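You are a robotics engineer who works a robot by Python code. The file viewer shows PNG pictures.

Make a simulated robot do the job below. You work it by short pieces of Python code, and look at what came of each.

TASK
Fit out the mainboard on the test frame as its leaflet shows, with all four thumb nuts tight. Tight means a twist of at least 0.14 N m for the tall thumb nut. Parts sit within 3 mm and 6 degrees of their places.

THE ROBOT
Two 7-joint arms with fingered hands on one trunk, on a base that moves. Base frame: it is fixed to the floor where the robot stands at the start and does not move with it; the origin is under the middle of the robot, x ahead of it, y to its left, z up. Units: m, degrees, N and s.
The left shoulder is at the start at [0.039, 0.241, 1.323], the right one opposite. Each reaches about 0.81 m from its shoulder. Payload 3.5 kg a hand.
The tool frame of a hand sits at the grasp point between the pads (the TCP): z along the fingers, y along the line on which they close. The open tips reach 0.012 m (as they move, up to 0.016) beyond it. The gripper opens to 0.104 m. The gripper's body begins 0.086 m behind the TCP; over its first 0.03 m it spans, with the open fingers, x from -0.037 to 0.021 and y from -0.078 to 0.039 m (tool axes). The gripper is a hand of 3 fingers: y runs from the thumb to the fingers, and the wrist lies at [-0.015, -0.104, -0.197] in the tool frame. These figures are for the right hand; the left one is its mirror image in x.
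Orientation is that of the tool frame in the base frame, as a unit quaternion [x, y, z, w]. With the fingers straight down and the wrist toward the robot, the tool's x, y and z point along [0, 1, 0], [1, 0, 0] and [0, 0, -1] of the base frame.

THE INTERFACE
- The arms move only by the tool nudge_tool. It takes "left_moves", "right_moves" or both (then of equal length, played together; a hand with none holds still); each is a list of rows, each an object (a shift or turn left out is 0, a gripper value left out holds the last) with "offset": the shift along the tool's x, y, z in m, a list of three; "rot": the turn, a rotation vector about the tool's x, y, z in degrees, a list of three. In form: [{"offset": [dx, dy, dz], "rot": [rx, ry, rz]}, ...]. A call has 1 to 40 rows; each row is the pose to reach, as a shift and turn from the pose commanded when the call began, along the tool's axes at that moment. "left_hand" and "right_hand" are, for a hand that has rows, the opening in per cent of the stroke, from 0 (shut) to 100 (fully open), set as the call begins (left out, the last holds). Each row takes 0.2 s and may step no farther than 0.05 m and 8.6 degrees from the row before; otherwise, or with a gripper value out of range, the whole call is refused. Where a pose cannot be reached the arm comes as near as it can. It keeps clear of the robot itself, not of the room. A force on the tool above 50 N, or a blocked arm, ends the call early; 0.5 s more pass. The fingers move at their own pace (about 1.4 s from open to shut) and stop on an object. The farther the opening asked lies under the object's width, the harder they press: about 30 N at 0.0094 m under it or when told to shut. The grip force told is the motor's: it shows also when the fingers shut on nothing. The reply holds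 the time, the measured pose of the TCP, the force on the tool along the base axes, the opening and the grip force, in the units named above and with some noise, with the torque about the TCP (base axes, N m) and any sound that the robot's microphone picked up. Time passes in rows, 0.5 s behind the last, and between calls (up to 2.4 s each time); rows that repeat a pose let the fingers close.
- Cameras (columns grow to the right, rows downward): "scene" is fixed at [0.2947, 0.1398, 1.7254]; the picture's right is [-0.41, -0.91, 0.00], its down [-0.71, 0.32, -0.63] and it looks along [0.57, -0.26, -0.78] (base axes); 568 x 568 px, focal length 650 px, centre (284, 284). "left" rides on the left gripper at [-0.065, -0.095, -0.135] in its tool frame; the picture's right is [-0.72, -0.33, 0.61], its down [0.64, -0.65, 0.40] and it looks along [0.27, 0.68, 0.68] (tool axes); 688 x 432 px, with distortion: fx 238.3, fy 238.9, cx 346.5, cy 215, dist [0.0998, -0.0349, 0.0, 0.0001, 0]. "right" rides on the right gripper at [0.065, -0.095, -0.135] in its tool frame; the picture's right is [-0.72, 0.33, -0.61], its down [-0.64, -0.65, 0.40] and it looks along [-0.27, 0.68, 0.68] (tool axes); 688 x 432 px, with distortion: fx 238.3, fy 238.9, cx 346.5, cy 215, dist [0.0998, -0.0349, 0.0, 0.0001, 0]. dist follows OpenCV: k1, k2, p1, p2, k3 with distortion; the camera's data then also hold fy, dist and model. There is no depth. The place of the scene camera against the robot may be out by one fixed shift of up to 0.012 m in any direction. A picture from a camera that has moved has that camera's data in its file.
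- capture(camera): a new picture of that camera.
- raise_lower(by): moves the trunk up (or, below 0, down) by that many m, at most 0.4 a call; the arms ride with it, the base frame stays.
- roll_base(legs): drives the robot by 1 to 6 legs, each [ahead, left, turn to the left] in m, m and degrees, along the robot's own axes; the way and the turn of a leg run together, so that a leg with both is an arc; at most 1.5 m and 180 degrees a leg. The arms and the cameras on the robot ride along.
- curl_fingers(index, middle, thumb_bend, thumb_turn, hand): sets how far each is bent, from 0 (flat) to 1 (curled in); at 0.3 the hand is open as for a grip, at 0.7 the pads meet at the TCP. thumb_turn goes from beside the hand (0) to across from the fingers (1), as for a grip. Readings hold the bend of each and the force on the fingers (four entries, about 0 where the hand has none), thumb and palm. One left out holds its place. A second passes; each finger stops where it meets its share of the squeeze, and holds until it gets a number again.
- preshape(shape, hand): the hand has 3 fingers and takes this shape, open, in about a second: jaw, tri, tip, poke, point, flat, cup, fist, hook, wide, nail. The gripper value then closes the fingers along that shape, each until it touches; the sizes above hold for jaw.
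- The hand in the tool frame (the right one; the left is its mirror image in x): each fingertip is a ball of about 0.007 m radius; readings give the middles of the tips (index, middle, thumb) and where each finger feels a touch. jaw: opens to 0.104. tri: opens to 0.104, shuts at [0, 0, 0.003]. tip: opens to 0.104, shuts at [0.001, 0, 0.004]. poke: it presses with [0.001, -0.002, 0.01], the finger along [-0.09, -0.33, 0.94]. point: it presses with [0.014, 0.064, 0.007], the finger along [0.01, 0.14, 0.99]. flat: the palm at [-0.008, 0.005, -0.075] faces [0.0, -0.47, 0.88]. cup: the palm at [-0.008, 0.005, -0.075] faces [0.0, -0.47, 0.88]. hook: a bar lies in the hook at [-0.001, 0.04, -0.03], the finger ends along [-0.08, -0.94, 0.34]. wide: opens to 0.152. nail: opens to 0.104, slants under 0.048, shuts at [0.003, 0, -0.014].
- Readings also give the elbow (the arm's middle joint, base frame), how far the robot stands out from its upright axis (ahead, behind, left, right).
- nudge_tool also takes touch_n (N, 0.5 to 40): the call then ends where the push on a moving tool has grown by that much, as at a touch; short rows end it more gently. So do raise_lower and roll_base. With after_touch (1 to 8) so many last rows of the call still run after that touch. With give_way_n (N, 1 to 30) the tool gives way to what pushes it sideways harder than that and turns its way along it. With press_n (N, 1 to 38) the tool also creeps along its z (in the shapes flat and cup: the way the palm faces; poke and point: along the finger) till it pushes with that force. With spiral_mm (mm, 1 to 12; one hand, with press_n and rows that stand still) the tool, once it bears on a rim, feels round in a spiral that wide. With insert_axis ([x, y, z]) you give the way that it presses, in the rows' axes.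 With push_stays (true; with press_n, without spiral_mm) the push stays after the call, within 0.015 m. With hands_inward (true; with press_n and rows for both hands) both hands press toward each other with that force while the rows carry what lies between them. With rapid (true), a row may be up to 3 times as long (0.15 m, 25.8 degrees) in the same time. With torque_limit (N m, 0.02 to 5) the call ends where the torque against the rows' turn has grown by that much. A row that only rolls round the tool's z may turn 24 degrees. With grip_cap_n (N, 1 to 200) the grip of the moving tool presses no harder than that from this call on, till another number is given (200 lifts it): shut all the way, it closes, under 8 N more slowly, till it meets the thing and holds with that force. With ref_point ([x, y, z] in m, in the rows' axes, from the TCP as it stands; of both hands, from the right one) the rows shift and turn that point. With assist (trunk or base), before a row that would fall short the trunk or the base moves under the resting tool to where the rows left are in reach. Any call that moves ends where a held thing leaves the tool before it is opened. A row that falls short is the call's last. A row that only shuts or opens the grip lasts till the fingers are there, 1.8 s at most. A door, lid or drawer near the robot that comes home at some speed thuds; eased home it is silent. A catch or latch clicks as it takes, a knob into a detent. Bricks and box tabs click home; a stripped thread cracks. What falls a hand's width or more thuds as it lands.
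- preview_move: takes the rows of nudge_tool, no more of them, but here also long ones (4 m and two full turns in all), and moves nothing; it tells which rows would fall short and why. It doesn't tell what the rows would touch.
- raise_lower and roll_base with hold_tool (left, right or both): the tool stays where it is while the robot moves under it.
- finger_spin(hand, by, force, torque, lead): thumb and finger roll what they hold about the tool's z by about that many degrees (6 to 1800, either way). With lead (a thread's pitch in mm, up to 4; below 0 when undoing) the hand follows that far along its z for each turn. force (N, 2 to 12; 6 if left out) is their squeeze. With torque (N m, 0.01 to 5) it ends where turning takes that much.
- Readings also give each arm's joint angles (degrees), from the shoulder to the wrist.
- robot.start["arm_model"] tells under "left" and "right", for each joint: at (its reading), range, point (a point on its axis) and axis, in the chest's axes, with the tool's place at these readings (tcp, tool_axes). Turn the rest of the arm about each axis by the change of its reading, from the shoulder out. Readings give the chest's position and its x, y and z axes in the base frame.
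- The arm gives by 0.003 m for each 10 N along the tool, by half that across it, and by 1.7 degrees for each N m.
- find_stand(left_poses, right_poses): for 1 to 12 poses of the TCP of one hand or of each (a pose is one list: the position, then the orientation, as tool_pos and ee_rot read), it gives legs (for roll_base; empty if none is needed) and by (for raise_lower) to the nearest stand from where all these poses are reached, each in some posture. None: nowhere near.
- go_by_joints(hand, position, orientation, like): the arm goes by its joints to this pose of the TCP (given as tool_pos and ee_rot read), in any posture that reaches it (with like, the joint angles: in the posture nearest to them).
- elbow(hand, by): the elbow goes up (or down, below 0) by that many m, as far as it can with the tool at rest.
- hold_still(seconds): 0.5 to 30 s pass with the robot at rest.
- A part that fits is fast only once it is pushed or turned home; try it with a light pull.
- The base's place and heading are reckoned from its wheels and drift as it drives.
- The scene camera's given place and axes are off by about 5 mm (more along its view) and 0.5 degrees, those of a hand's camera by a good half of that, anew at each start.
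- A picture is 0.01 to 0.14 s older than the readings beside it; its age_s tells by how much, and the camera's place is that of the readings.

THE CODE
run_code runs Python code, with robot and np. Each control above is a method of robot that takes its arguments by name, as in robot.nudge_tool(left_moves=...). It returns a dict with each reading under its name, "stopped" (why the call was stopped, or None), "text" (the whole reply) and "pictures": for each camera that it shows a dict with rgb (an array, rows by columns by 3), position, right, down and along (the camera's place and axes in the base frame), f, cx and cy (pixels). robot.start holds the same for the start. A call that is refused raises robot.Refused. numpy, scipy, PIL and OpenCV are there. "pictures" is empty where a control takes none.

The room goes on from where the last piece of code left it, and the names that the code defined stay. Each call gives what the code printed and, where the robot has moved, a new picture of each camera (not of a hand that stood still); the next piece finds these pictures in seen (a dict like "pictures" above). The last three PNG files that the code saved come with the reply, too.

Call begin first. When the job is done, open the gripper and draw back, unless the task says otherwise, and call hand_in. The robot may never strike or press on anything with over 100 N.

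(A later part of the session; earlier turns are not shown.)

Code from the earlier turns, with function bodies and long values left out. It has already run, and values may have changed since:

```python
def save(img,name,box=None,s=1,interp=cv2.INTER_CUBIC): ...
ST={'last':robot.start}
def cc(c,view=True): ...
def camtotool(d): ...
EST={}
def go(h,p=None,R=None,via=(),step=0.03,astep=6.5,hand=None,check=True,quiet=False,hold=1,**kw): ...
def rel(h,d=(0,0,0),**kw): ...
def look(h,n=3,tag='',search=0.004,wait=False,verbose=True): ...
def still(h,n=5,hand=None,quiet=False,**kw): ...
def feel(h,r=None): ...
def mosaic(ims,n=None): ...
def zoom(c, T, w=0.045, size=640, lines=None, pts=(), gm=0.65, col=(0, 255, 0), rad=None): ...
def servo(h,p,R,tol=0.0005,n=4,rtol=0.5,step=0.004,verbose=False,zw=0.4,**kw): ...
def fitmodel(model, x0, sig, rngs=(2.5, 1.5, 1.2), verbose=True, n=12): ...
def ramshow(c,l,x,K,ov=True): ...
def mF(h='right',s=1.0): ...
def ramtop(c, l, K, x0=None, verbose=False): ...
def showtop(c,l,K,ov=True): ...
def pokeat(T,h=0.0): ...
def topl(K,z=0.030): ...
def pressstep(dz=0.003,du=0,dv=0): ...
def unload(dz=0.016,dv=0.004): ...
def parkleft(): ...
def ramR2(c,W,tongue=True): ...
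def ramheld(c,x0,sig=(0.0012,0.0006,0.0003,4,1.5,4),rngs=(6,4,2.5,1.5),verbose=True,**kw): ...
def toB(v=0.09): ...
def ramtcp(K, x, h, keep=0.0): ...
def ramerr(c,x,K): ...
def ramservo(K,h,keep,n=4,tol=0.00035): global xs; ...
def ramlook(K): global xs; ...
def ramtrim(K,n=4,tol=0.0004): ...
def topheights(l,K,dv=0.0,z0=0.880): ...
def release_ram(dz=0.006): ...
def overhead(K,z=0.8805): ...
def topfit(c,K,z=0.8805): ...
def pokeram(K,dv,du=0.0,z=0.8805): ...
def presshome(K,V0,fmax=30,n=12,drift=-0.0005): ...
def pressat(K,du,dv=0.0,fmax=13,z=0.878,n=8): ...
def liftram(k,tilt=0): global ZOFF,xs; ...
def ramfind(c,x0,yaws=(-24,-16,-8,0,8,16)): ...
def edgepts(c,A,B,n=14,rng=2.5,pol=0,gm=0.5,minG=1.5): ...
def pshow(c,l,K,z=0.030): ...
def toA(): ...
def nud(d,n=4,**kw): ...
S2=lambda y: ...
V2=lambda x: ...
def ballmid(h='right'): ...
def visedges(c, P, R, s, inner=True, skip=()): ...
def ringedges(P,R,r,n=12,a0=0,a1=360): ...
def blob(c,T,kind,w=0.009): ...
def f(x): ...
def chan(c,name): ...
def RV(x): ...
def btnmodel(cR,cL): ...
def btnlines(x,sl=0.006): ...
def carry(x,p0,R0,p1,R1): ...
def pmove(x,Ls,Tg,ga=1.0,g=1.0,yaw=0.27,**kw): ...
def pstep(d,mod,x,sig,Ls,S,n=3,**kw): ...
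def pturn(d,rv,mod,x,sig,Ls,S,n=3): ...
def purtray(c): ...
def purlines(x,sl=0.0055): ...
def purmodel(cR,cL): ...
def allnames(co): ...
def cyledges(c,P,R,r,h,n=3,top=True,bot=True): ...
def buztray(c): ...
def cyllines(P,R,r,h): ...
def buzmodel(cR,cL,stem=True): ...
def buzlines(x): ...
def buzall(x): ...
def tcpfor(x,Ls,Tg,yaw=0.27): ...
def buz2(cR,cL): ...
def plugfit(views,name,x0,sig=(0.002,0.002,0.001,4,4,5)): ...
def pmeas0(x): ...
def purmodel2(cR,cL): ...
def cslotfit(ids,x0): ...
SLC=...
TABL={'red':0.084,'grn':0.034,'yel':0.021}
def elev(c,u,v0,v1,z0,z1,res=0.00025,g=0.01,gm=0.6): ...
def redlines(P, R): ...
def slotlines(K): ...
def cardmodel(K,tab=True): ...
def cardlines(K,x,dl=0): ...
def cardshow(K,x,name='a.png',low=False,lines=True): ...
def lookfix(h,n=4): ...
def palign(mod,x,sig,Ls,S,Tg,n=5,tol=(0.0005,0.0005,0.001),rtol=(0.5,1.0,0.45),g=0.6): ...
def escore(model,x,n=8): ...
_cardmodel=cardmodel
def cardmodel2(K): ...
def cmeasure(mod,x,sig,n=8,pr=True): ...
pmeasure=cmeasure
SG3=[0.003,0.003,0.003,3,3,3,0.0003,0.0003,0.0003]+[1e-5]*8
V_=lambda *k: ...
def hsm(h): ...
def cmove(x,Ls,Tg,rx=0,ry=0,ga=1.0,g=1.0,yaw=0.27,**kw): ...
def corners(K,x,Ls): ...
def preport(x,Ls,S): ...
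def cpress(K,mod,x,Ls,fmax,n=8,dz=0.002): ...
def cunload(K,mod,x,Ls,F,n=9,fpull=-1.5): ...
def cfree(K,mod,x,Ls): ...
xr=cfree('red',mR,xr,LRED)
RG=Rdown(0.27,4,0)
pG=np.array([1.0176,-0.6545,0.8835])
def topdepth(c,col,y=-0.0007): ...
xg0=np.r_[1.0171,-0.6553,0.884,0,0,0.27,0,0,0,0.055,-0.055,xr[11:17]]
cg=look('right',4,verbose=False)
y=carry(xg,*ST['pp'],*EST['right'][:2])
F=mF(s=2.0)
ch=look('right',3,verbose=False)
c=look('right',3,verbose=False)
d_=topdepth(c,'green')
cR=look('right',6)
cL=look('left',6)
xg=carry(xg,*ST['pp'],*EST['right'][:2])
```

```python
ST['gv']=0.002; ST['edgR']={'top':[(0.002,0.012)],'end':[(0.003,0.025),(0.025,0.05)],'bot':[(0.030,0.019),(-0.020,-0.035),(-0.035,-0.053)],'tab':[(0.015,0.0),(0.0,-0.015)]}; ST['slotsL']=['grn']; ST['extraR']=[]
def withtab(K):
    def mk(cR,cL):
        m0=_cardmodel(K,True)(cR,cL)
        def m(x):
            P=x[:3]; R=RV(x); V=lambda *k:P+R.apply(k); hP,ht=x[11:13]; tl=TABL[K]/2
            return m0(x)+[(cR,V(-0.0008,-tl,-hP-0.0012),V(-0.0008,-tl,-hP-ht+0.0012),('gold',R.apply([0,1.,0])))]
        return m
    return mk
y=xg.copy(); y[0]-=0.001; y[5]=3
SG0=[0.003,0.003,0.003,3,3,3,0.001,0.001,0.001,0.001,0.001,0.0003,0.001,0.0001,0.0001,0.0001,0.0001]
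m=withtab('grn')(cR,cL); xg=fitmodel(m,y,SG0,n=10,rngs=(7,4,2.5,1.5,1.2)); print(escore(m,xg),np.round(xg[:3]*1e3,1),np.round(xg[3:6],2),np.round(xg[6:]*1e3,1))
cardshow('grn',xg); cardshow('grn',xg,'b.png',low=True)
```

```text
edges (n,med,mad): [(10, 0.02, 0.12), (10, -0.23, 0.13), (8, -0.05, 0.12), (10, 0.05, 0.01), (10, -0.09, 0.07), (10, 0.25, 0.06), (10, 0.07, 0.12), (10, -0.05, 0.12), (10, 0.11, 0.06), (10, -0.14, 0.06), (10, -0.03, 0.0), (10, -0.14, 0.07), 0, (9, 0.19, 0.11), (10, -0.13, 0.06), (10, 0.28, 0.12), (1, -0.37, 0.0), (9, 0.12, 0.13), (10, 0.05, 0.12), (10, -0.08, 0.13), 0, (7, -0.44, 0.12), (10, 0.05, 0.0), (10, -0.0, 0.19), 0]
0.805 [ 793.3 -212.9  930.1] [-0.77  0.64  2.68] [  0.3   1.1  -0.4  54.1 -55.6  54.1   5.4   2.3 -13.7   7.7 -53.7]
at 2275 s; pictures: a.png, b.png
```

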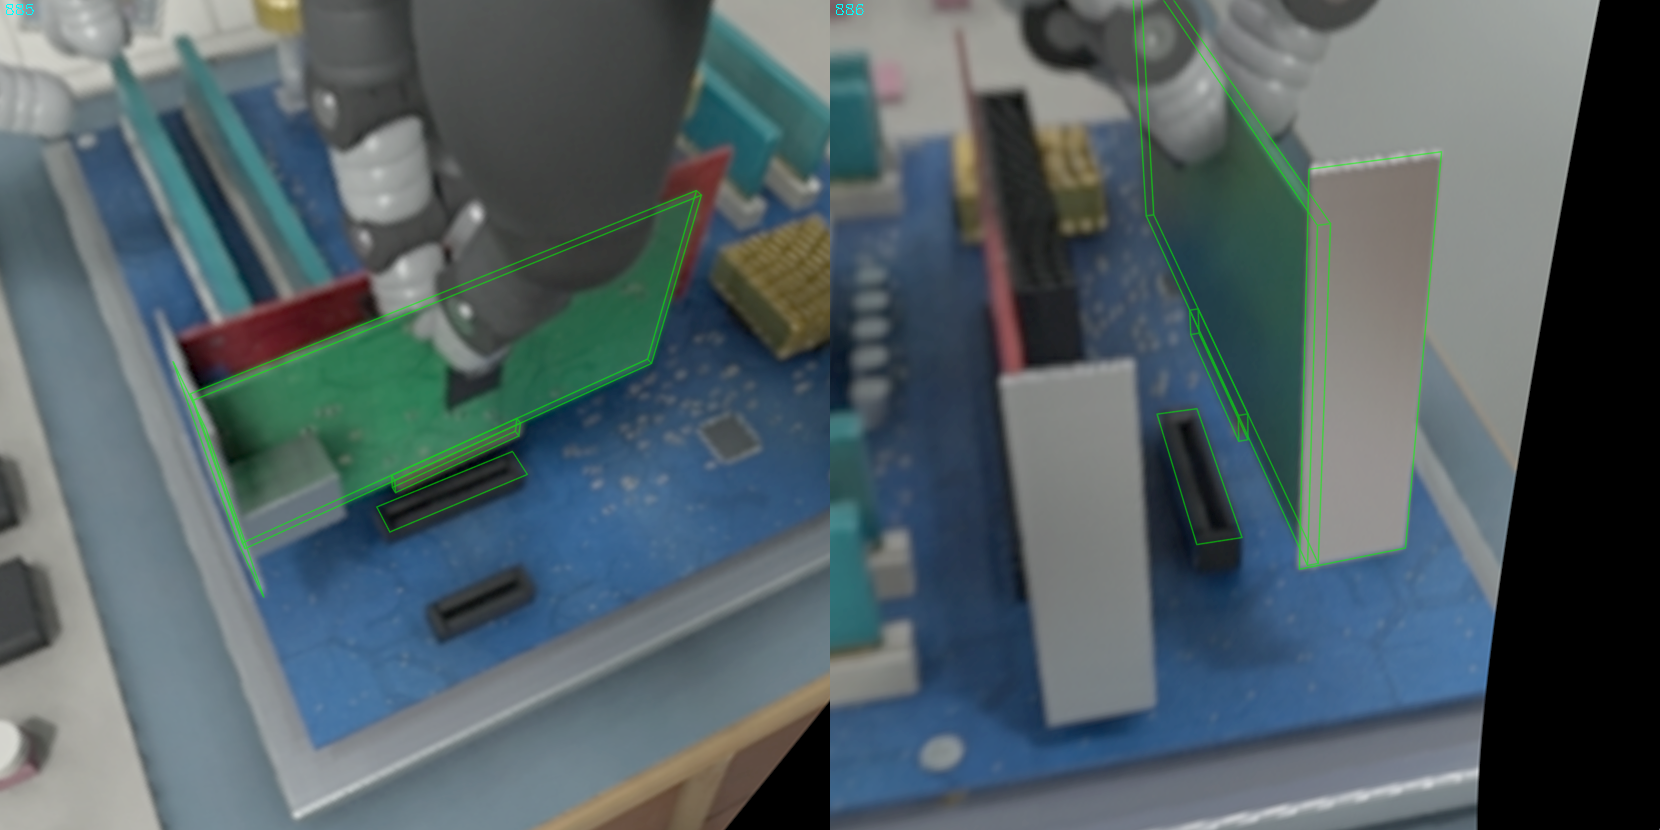

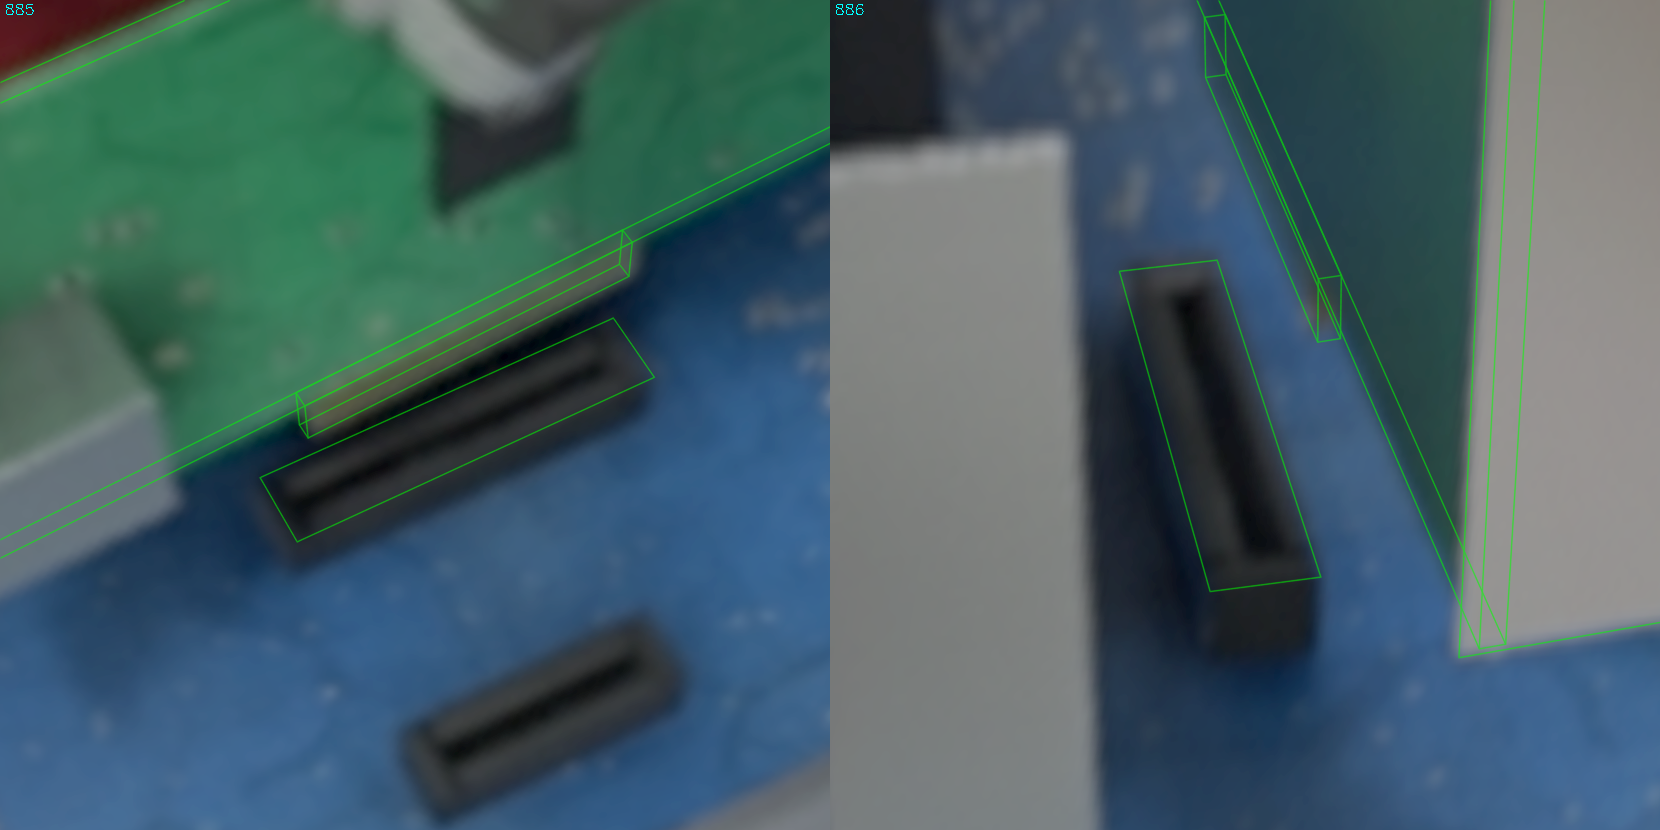

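```python
xg[12]=0.006; xg[11]=0.054; LC=0.060; mG=cardmodel2('grn'); ST['nom']=(xg.copy(),EST['right'][0].copy(),EST['right'][1]); ST['qok']=0.68; ST['q']=0.8
def capproach(K,mod,x,v0,n=5,h=0.003):
    for k in range(n):
        C_=corners(K,x,LC); e=C_.mean(0)-[-0.0002,v0,h]
        if k>0 and np.abs(C_[:,0]+0.0002).max()<0.0005 and abs(e[1])<0.0004 and abs(x[3])<0.7 and abs(x[4])<1 and e[2]<0.0012: break
        far=e[2]>0.008; g_=1.0 if far else 0.7
        r=cmove(x,LC,SLC[K]+[-0.0002,v0,h+(0.004 if far else 0)],ga=g_,g=g_ if e[2]<0.003 or far else 0.9,touch_n=5); x=pmeasure(mod,x,SG3); preport(x,LC,SLC[K])
    feel('right'); return x
xg=capproach('grn',mG,xg,0.0004); cardshow('grn',xg,low=True); cardshow('grn',xg,'b.png',lines=False)
```

```text
[q 0.80/0] rot [-0.4 -0.  -1.1] end [-0.3 -0.6  7.6] L/R [[0.1, -0.6, 7.5], [-0.7, -0.6, 7.7]] tcp [ 797.9 -215.9  914.9]
[q 0.80/0] rot [-0.5  0.1 -0.4] end [0.4 0.6 2.7] L/R [[0.6, 0.6, 2.5], [0.2, 0.6, 2.8]] tcp [ 798.8 -214.6  909.9]
[q 0.80/0] rot [0.1 0.  0.1] end [-0.2  0.3  3.1] L/R [[-0.2, 0.3, 3.1], [-0.3, 0.3, 3.1]] tcp [ 798.1 -215.5  910.3]
  tips [[5.6, 4.2, 3.3], [-11.1, 5.1, 3.7], [0.2, -5.8, 2.9]] ff [13.0, 6.8, 0.0, 0.1, 19.6, 0.0]
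at 2278 s; pictures: scene, right, a.png, b.png
```

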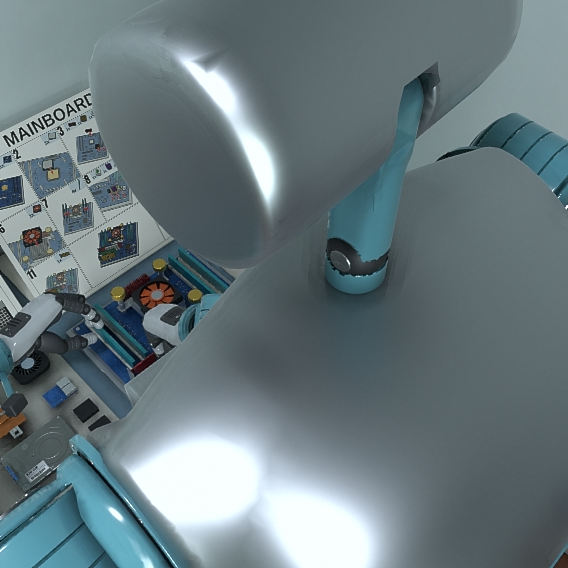

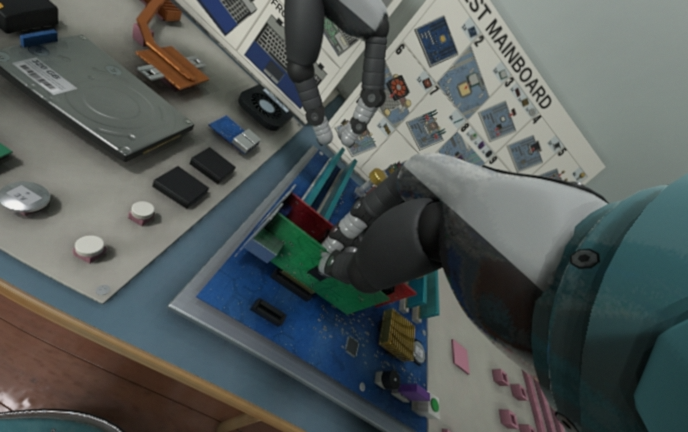

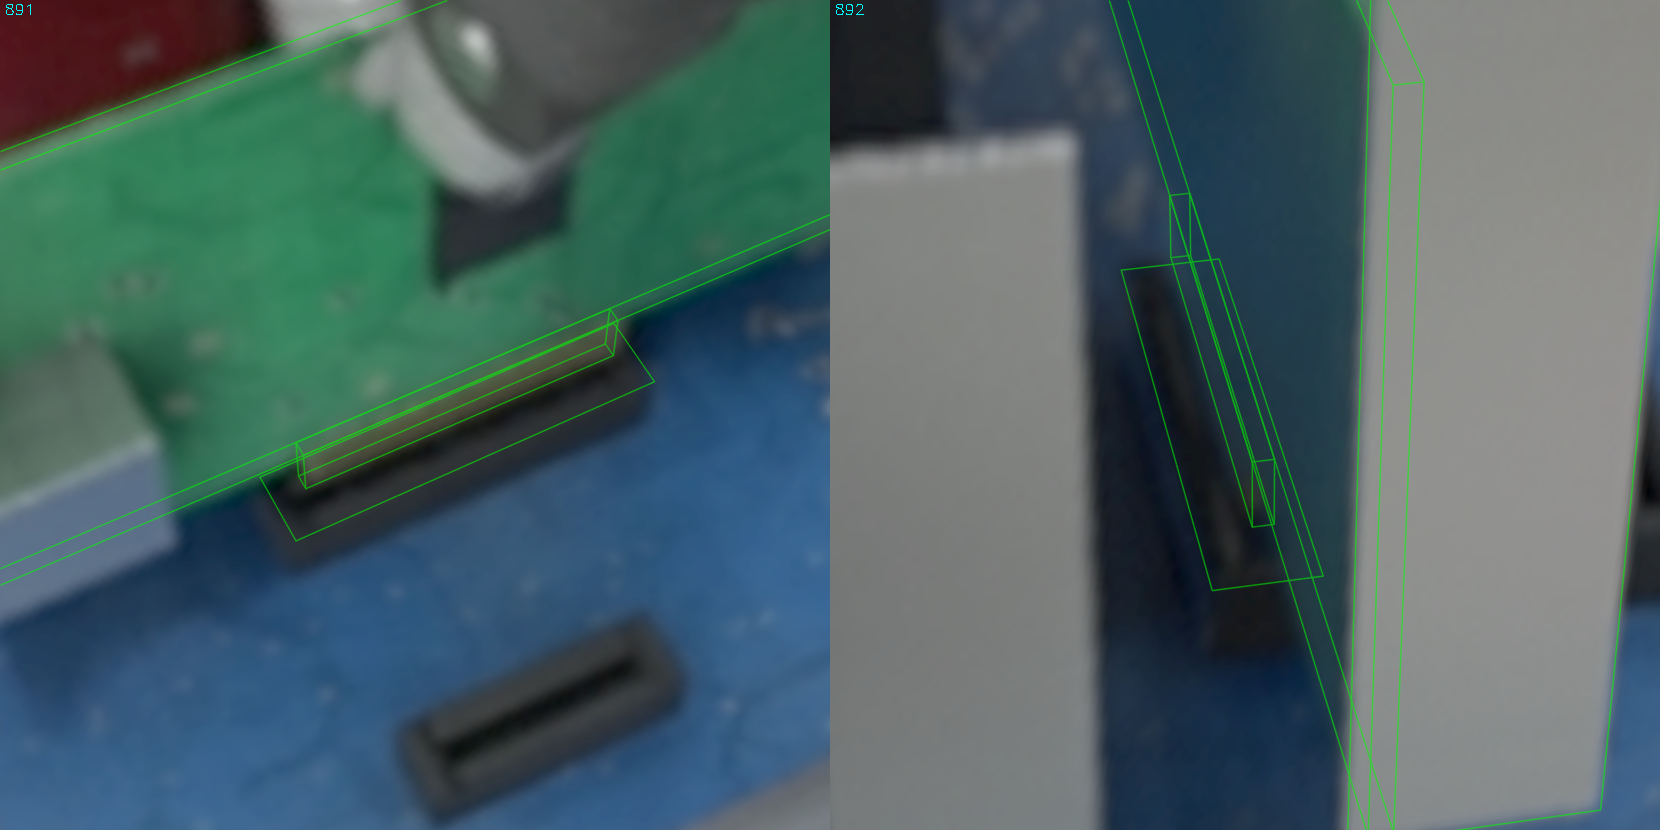

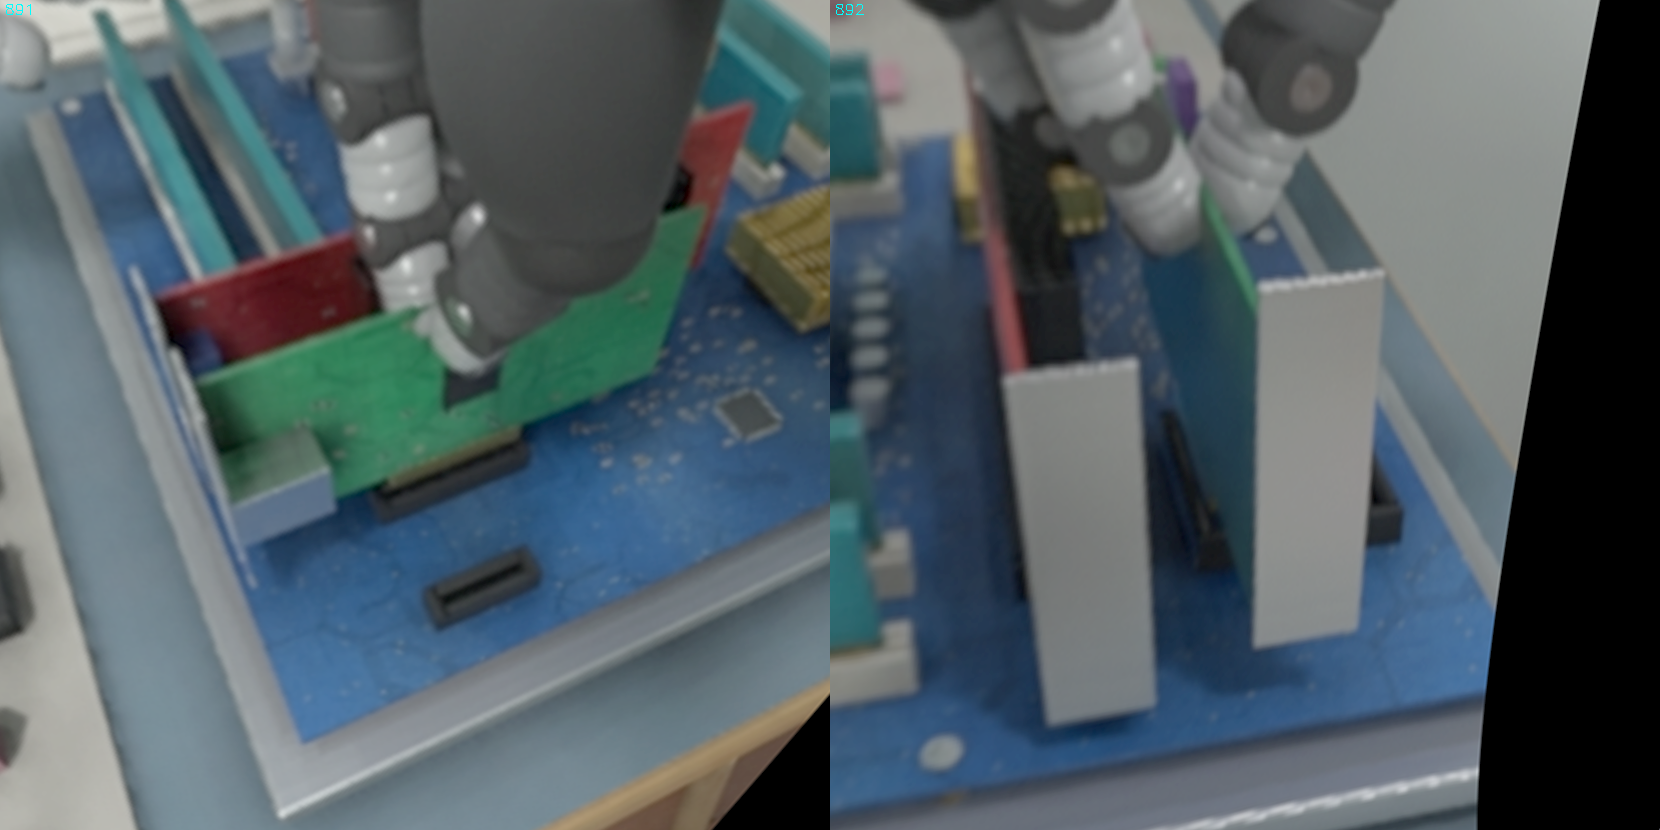

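```python
def center(K,mod,x,v0,n=4):
    for k in range(n):
        e=corners(K,x,LC).mean(0)-[-0.0002,v0,0]
        if e[2]<0.0008: break
        x,F,r=pstep([np.clip(-0.5*e[0],-0.0003,0.0003),np.clip(-0.5*e[1],-0.0004,0.0004),-0.0017],mod,x,SG3,LC,SLC[K])
        if F[2]>5 or ST['q']<0.6: break
    return x
def cpress(K,mod,x,Ls,fmax,n=8,dz=0.002,ry=0):
    F=mF(s=0.5)-ST['F0']; r={}
    for k in range(n):
        dv=np.clip(x[3]*0.0007,-0.0012,0.0012); du=np.clip(-(x[4]-ry)*0.0006,-0.001,0.001); big=abs(x[3])>2 or abs(x[4]-ry)>2.4
        x,F,r=pstep([du,dv+(0 if big else -0.0003),0 if big else -dz],mod,x,SG3,Ls,SLC[K])
        if F[2]>fmax or r.get('heard') or ST['q']<0.6 or abs(x[3])>4: break
    feel('right'); return x,F,r
ST['F0']=mF(s=0.5); xg=center('grn',mG,xg,0.0004)
xg,F,r=cpress('grn',mG,xg,LC,9,n=5,ry=-1.2); cardshow('grn',xg,low=True); cardshow('grn',xg,'b.png',lines=False)
```

```text
[q 0.80/0] F [ 0.7 -0.3  0.5] None None rot [0.  0.1 0.1] end [-0.4  0.3  2. ] L/R [[-0.3, 0.3, 2.0], [-0.4, 0.3, 2.0]] tcp [ 798.  -215.5  909.2]
[q 0.79/0] F [0.6 0.1 2.6] None None rot [ 0.  -0.5  0.9] end [-0.2  0.2  1.1] L/R [[-0.4, 0.2, 1.1], [-0.1, 0.2, 1.1]] tcp [ 798.1 -215.4  907.9]
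[q 0.76/0] F [0.  0.3 3.6] None None rot [ 0.3 -1.   0.9] end [-0.3  0.2  0.2] L/R [[-0.5, 0.2, 0.3], [-0.1, 0.2, 0.2]] tcp [ 797.5 -215.6  907.1]
[q 0.76/0] F [-0.1  1.   7.3] None None rot [-0.3 -0.9  0.9] end [-0.3 -0.1 -0.3] L/R [[-0.5, -0.1, -0.4], [-0.1, -0.1, -0.2]] tcp [ 797.5 -215.2  906.5]
[q 0.77/0] F [ 0.   1.  10.4] None None rot [-1.  -1.2  0.8] end [-0.2  0.1 -0.5] L/R [[-0.4, 0.1, -0.8], [-0.1, 0.1, -0.2]] tcp [ 797.4 -214.5  905.9]
  tips [[6.4, 3.5, 3.5], [-10.8, 3.5, 2.9], [0.3, -7.1, 2.4]] ff [14.1, 8.3, 0.0, 0.1, 22.2, 0.1]
at 2286 s; pictures: scene, right, a.png, b.png
```

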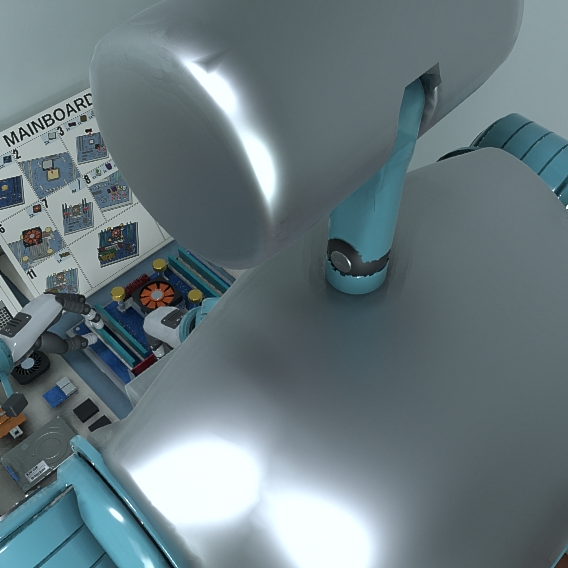

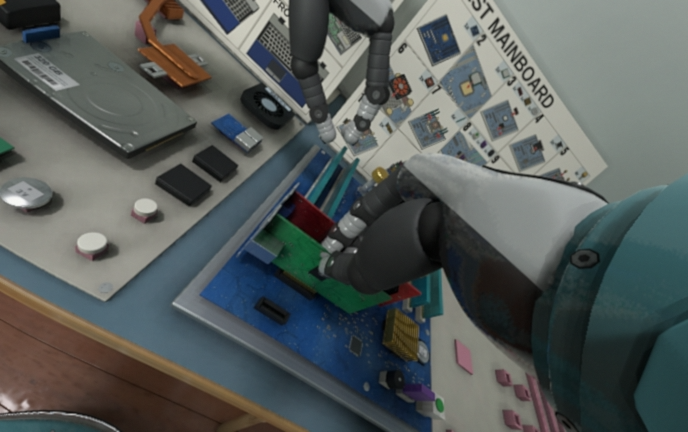

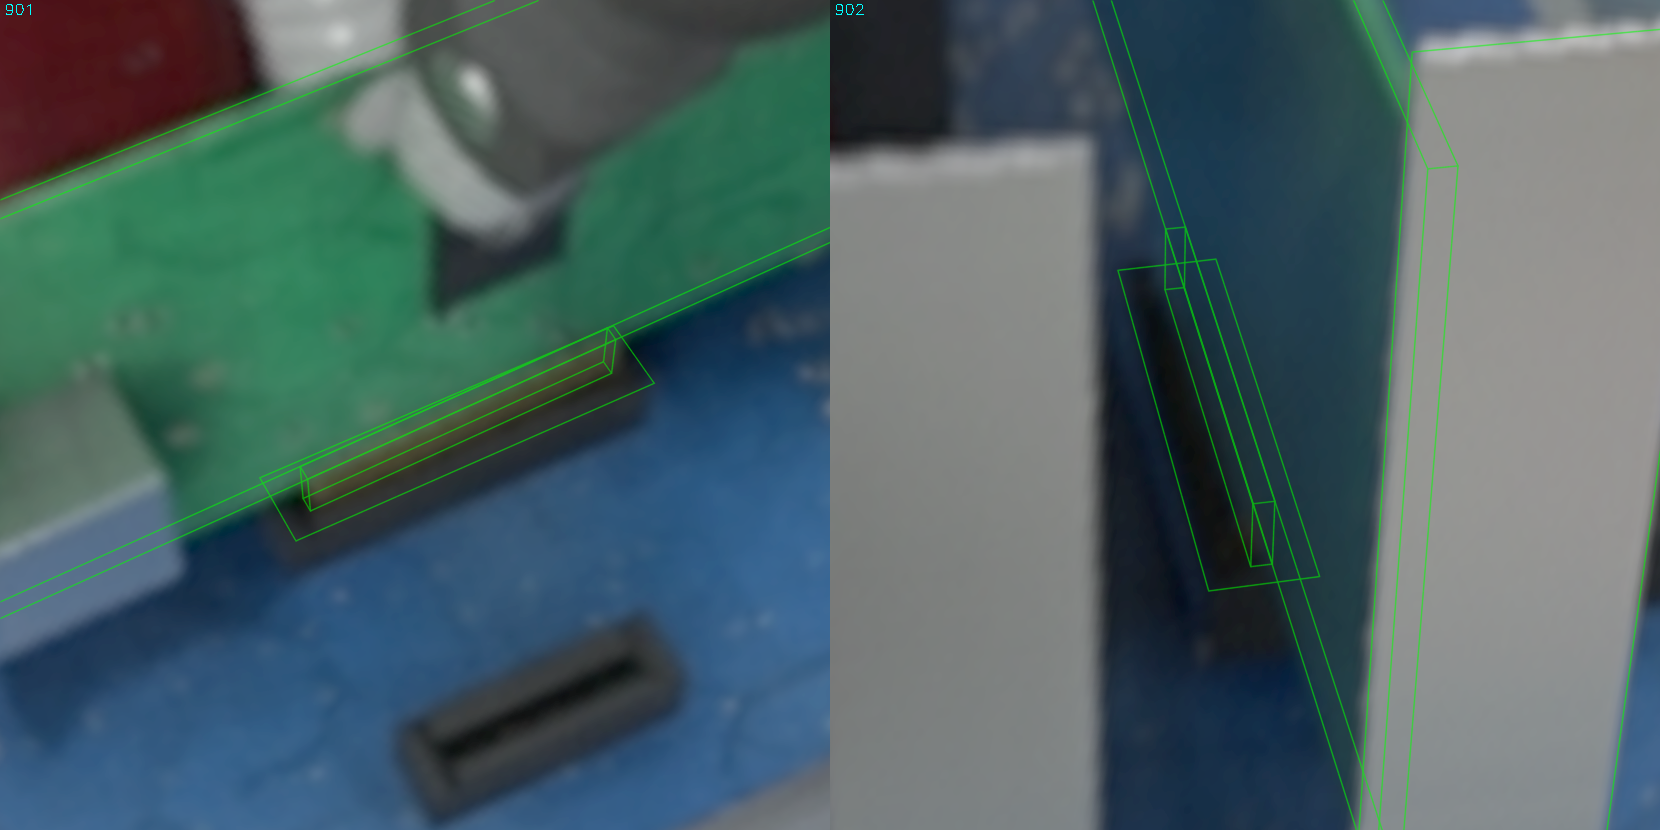

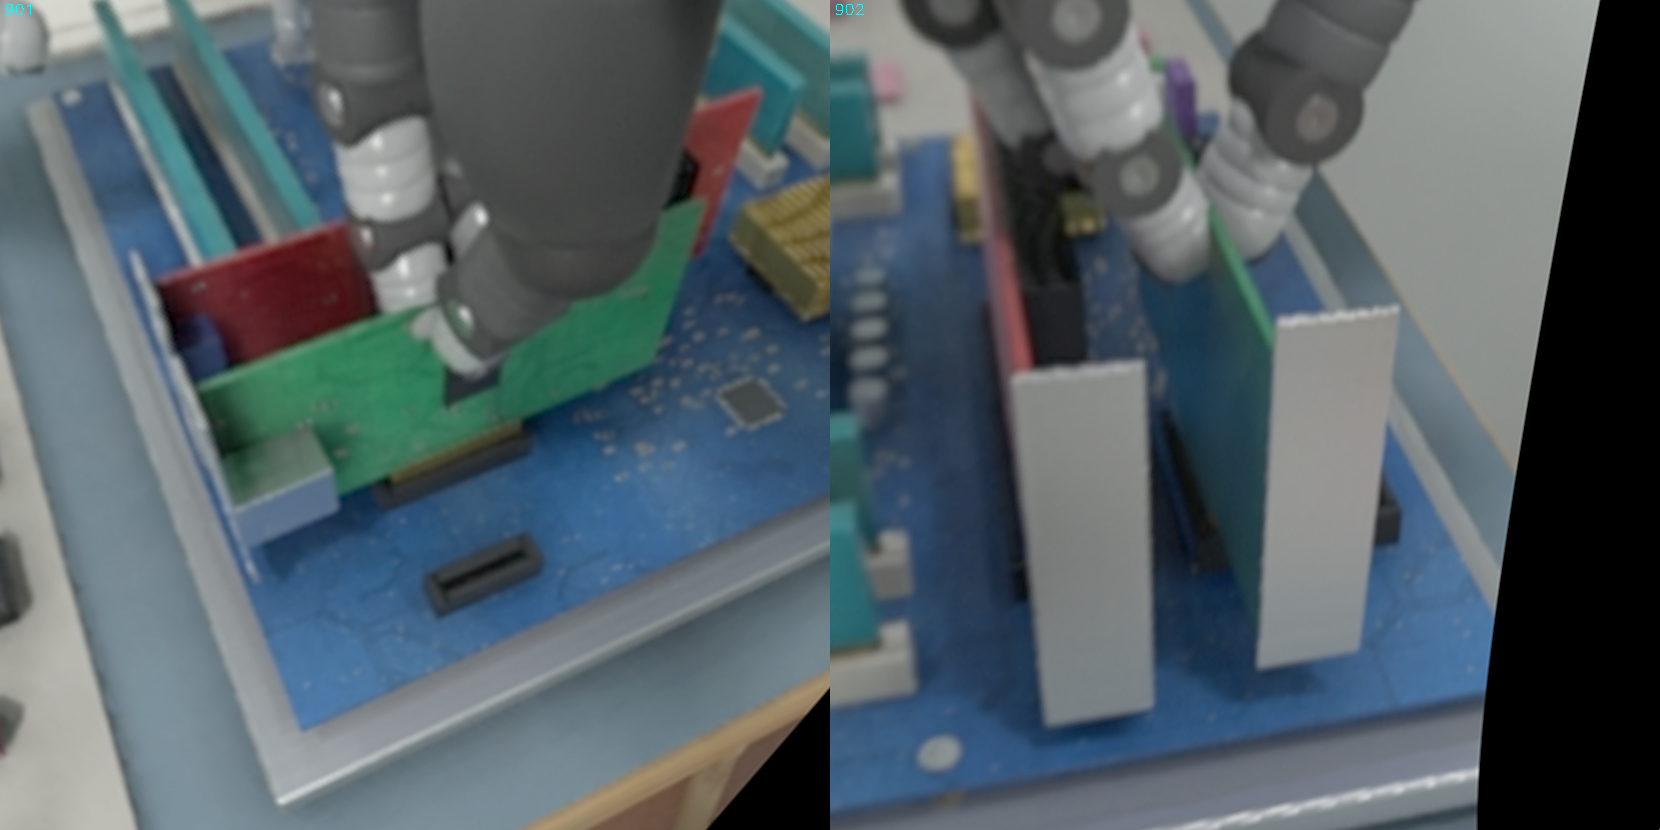

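```python
xg,F,r=cpress('grn',mG,xg,LC,16.5,n=5,ry=-1.0); cardshow('grn',xg,low=True); cardshow('grn',xg,'b.png',lines=False)
```

```text
[q 0.79/0] F [ 0.2  2.9 12. ] None None rot [-0.9 -0.8  0.7] end [-0.3 -0.1 -0.6] L/R [[-0.4, -0.1, -0.9], [-0.1, -0.0, -0.4]] tcp [ 797.8 -215.   905.6]
[q 0.80/0] F [-0.3  3.2 15.5] None None rot [-1.  -0.1  0.5] end [-0.3  0.  -0.6] L/R [[-0.4, 0.0, -0.9], [-0.2, 0.0, -0.3]] tcp [ 798.4 -214.8  905.4]
[q 0.78/0] F [ 0.4  5.4 17.6] None None rot [-0.6 -0.9  0.5] end [-0.2  0.2 -0.4] L/R [[-0.3, 0.2, -0.6], [-0.2, 0.2, -0.3]] tcp [ 797.4 -213.9  905.5]
  tips [[3.8, 3.8, 2.6], [-10.8, 3.5, 2.9], [-1.5, -6.7, 2.2]] ff [14.1, 8.8, 0.0, 0.0, 22.7, 0.1]
at 2291 s; pictures: scene, a.png, b.png
```

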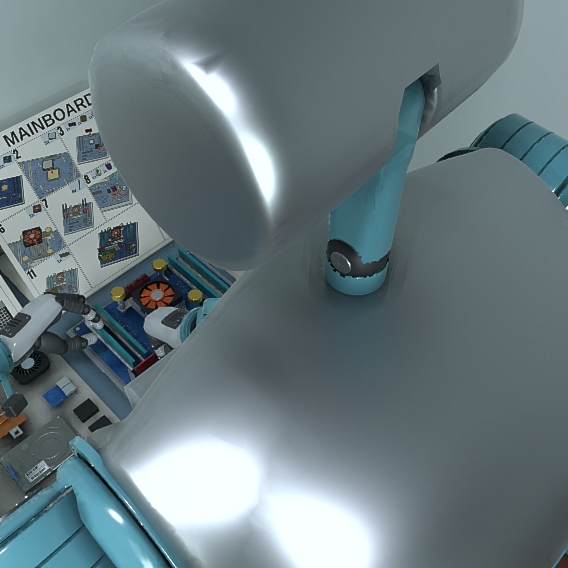

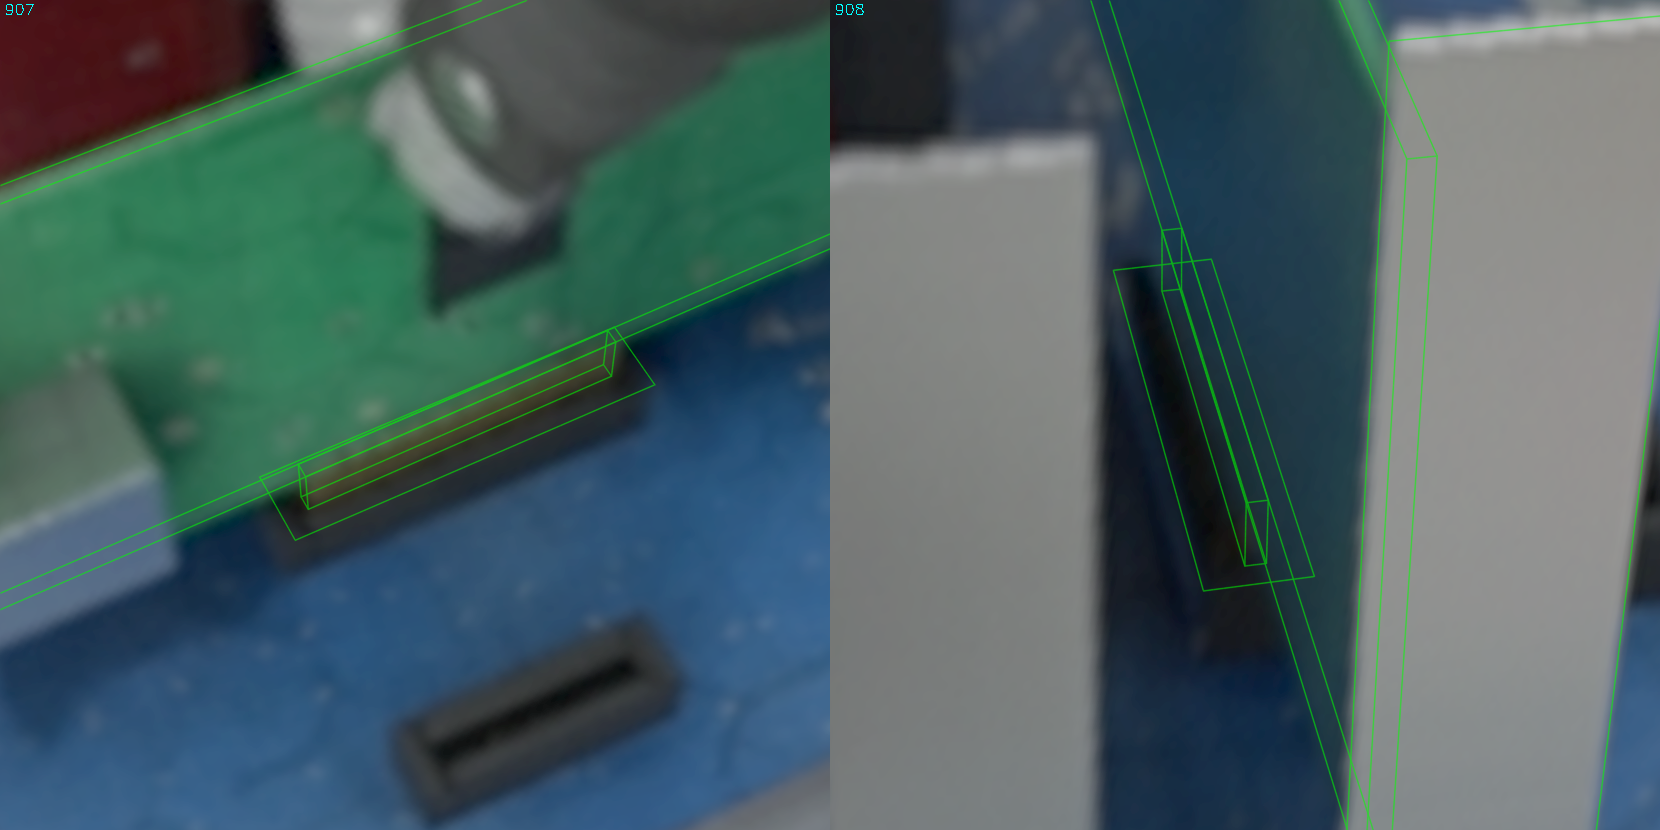

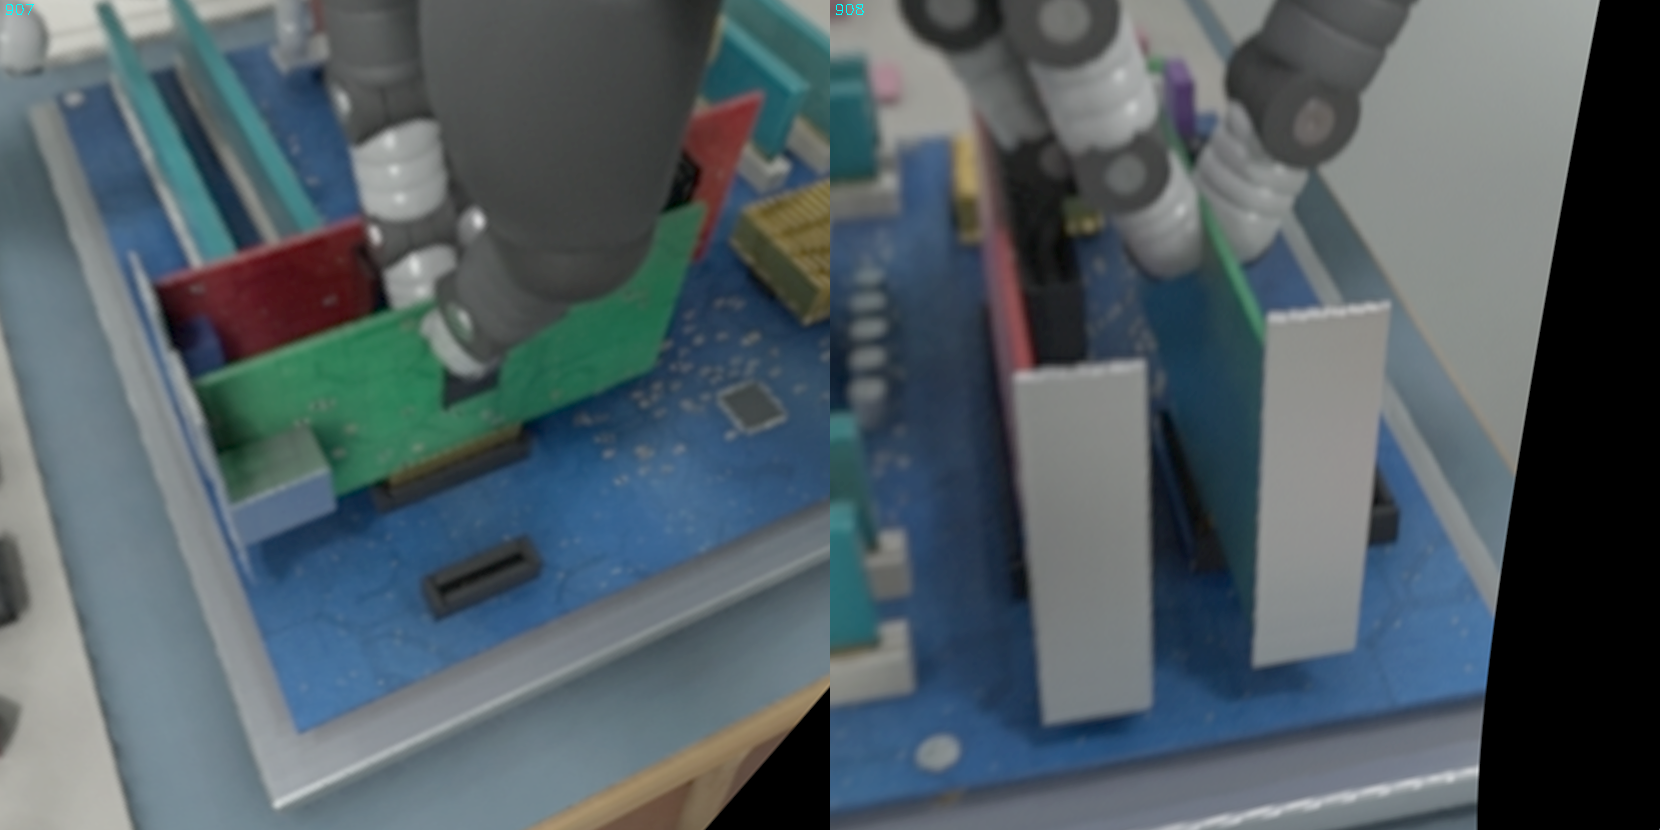

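```python
import inspect
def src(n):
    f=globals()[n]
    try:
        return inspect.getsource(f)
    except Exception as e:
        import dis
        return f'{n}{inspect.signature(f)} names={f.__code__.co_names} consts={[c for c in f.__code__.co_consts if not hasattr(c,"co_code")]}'
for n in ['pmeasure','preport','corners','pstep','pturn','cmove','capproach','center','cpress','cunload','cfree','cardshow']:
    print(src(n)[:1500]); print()
print([k for k in ST.keys() if isinstance(k,str)])
```

```text
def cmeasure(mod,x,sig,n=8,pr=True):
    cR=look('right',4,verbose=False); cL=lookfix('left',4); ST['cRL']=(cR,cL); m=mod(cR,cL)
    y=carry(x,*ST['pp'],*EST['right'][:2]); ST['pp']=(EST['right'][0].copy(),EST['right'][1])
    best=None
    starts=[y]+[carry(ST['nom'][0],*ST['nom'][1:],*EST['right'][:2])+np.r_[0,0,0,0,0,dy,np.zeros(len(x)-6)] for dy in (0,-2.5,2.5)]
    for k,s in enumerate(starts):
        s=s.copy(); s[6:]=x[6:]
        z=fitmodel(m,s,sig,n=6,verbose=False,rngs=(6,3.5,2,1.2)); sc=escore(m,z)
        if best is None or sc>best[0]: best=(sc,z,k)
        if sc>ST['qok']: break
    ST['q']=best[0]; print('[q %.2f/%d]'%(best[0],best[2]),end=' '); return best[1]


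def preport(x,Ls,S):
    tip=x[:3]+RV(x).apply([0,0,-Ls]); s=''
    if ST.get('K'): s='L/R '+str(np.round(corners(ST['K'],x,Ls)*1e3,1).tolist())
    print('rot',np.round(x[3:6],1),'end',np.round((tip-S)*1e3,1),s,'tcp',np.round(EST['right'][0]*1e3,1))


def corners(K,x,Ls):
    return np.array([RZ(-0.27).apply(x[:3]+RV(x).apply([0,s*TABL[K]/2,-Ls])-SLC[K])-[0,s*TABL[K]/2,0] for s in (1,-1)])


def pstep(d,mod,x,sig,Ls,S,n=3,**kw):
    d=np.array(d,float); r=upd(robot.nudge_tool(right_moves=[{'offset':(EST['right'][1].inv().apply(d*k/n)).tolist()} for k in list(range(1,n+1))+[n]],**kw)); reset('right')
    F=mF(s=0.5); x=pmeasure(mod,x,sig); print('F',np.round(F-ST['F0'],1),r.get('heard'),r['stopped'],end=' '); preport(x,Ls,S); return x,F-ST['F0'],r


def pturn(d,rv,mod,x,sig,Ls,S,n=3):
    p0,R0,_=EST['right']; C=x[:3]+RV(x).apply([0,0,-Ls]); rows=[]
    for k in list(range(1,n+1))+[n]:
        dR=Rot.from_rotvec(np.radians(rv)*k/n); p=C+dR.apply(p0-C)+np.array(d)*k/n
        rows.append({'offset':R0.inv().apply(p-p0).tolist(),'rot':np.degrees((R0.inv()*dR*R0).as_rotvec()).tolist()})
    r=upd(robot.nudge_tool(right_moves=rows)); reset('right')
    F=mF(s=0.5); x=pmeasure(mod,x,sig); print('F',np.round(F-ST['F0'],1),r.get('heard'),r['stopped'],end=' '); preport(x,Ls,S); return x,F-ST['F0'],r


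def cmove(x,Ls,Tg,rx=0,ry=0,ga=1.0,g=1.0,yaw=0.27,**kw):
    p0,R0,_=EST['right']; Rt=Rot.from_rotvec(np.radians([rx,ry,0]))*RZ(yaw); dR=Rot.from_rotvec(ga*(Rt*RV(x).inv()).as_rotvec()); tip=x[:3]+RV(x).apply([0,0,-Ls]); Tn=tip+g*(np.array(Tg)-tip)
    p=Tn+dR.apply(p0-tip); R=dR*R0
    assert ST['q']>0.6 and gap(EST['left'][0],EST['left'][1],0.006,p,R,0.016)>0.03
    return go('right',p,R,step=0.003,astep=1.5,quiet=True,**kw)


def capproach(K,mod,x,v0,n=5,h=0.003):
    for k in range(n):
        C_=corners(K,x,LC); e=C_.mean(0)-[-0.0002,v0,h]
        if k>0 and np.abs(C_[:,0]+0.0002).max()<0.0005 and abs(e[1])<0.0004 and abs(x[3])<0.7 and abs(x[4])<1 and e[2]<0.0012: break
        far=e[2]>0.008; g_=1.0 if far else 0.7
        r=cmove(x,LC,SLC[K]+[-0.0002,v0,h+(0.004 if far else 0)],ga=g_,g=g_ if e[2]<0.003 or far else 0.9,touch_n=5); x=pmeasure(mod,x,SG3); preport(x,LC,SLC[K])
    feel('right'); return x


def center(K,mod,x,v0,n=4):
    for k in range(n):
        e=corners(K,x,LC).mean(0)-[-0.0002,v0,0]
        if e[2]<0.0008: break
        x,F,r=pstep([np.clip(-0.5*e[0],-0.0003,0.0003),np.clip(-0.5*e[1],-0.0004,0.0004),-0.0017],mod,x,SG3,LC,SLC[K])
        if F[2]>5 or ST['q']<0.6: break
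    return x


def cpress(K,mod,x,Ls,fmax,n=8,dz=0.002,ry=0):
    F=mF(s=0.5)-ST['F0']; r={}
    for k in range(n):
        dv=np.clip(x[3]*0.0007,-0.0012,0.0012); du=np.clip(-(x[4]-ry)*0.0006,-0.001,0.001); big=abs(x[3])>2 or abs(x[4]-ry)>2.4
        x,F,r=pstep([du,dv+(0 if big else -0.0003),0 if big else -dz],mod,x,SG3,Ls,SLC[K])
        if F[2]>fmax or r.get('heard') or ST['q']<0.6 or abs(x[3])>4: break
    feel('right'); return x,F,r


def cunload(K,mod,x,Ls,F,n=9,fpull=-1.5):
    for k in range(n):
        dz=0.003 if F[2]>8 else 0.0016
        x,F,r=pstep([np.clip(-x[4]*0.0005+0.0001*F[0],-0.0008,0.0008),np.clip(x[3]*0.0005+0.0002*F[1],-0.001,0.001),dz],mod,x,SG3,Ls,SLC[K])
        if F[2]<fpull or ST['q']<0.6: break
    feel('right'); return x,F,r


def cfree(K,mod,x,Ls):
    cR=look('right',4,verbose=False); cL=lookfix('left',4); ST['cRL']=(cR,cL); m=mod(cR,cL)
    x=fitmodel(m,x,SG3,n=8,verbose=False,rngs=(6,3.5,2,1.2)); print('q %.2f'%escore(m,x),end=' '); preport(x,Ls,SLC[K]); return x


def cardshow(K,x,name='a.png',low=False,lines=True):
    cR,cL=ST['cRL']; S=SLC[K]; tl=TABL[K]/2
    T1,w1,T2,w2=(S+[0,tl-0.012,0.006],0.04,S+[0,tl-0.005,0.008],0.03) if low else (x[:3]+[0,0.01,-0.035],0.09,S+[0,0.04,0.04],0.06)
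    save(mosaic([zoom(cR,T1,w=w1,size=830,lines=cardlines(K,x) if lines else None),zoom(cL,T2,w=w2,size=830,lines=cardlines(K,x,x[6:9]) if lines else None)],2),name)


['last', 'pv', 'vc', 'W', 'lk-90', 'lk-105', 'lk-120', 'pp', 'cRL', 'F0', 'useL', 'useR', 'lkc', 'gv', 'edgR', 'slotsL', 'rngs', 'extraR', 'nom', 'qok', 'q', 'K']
at 2291 s; pictures: none, as the robot has not moved
```

```python
F=mF(s=0.5)-ST['F0']; print(F, ST['F0'])
for k in range(8):
    dz=0.003 if F[2]>8 else 0.0016
    xg,F,r=pstep([np.clip(-xg[4]*0.0003+0.0001*F[0],-0.0008,0.0008),np.clip(xg[3]*0.0005+0.0002*F[1],-0.001,0.001),dz],mG,xg,SG3,LC,SLC['grn'])
    if corners('grn',xg,LC)[:,2].min()>0.0022 or F[2]<-2.5 or ST['q']<0.6: break
feel('right'); cardshow('grn',xg,low=True,lines=False); cardshow('grn',xg,'b.png',low=True,lines=True)
```

```text
[ 0.4241  5.9601 17.13  ] [-0.2163 -0.0376 -0.75  ]
[q 0.81/0] F [ 0.2  5.1 13.8] None None rot [-0.  -0.9  0.6] end [-0.3  0.2 -0.4] L/R [[-0.4, 0.2, -0.5], [-0.3, 0.2, -0.4]] tcp [ 797.2 -214.   905.5]
[q 0.78/0] F [ 0.2  3.8 10.3] None None rot [ 0.2 -0.4  0.4] end [-0.2  0.2 -0.5] L/R [[-0.2, 0.2, -0.4], [-0.1, 0.2, -0.6]] tcp [ 797.9 -214.3  905.6]
[q 0.82/0] F [0.6 2.4 4.5] None None rot [ 0.7 -0.3  0.4] end [-0.3  0.3 -0.1] L/R [[-0.4, 0.3, 0.1], [-0.3, 0.3, -0.3]] tcp [ 797.9 -214.3  906.4]
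[q 0.79/0] F [-0.2  0.8  3.4] None None rot [ 1.  -0.6  0.5] end [-0.2  0.4 -0.1] L/R [[-0.3, 0.4, 0.2], [-0.2, 0.4, -0.4]] tcp [ 797.7 -214.4  906.4]
[q 0.78/0] F [ 0.3 -0.5 -0.3] None None rot [-1.1 -0.4  4.9] end [-0.5  0.6  0.8] L/R [[-1.9, 0.6, 0.5], [0.9, 0.7, 1.2]] tcp [ 798.3 -214.2  907.4]
[q 0.78/0] F [0.3 0.4 0.9] None None rot [1.8 0.1 2.1] end [-0.3  0.5  1.5] L/R [[-0.8, 0.5, 2.1], [0.2, 0.5, 1.0]] tcp [ 798.2 -215.1  908.3]
[q 0.82/0] F [0.5 0.1 0.1] None None rot [-0.   0.   3.3] end [-0.6  1.1  3.9] L/R [[-1.4, 1.0, 3.9], [0.3, 1.1, 3.9]] tcp [ 798.1 -213.7  910.6]
  tips [[5.1, 4.3, 3.3], [-11.5, 5.3, 2.5], [-1.8, -6.5, 2.6]] ff [11.8, 7.1, 0.0, 0.0, 18.9, 0.0]
at 2302 s; pictures: scene, right, a.png, b.png
```

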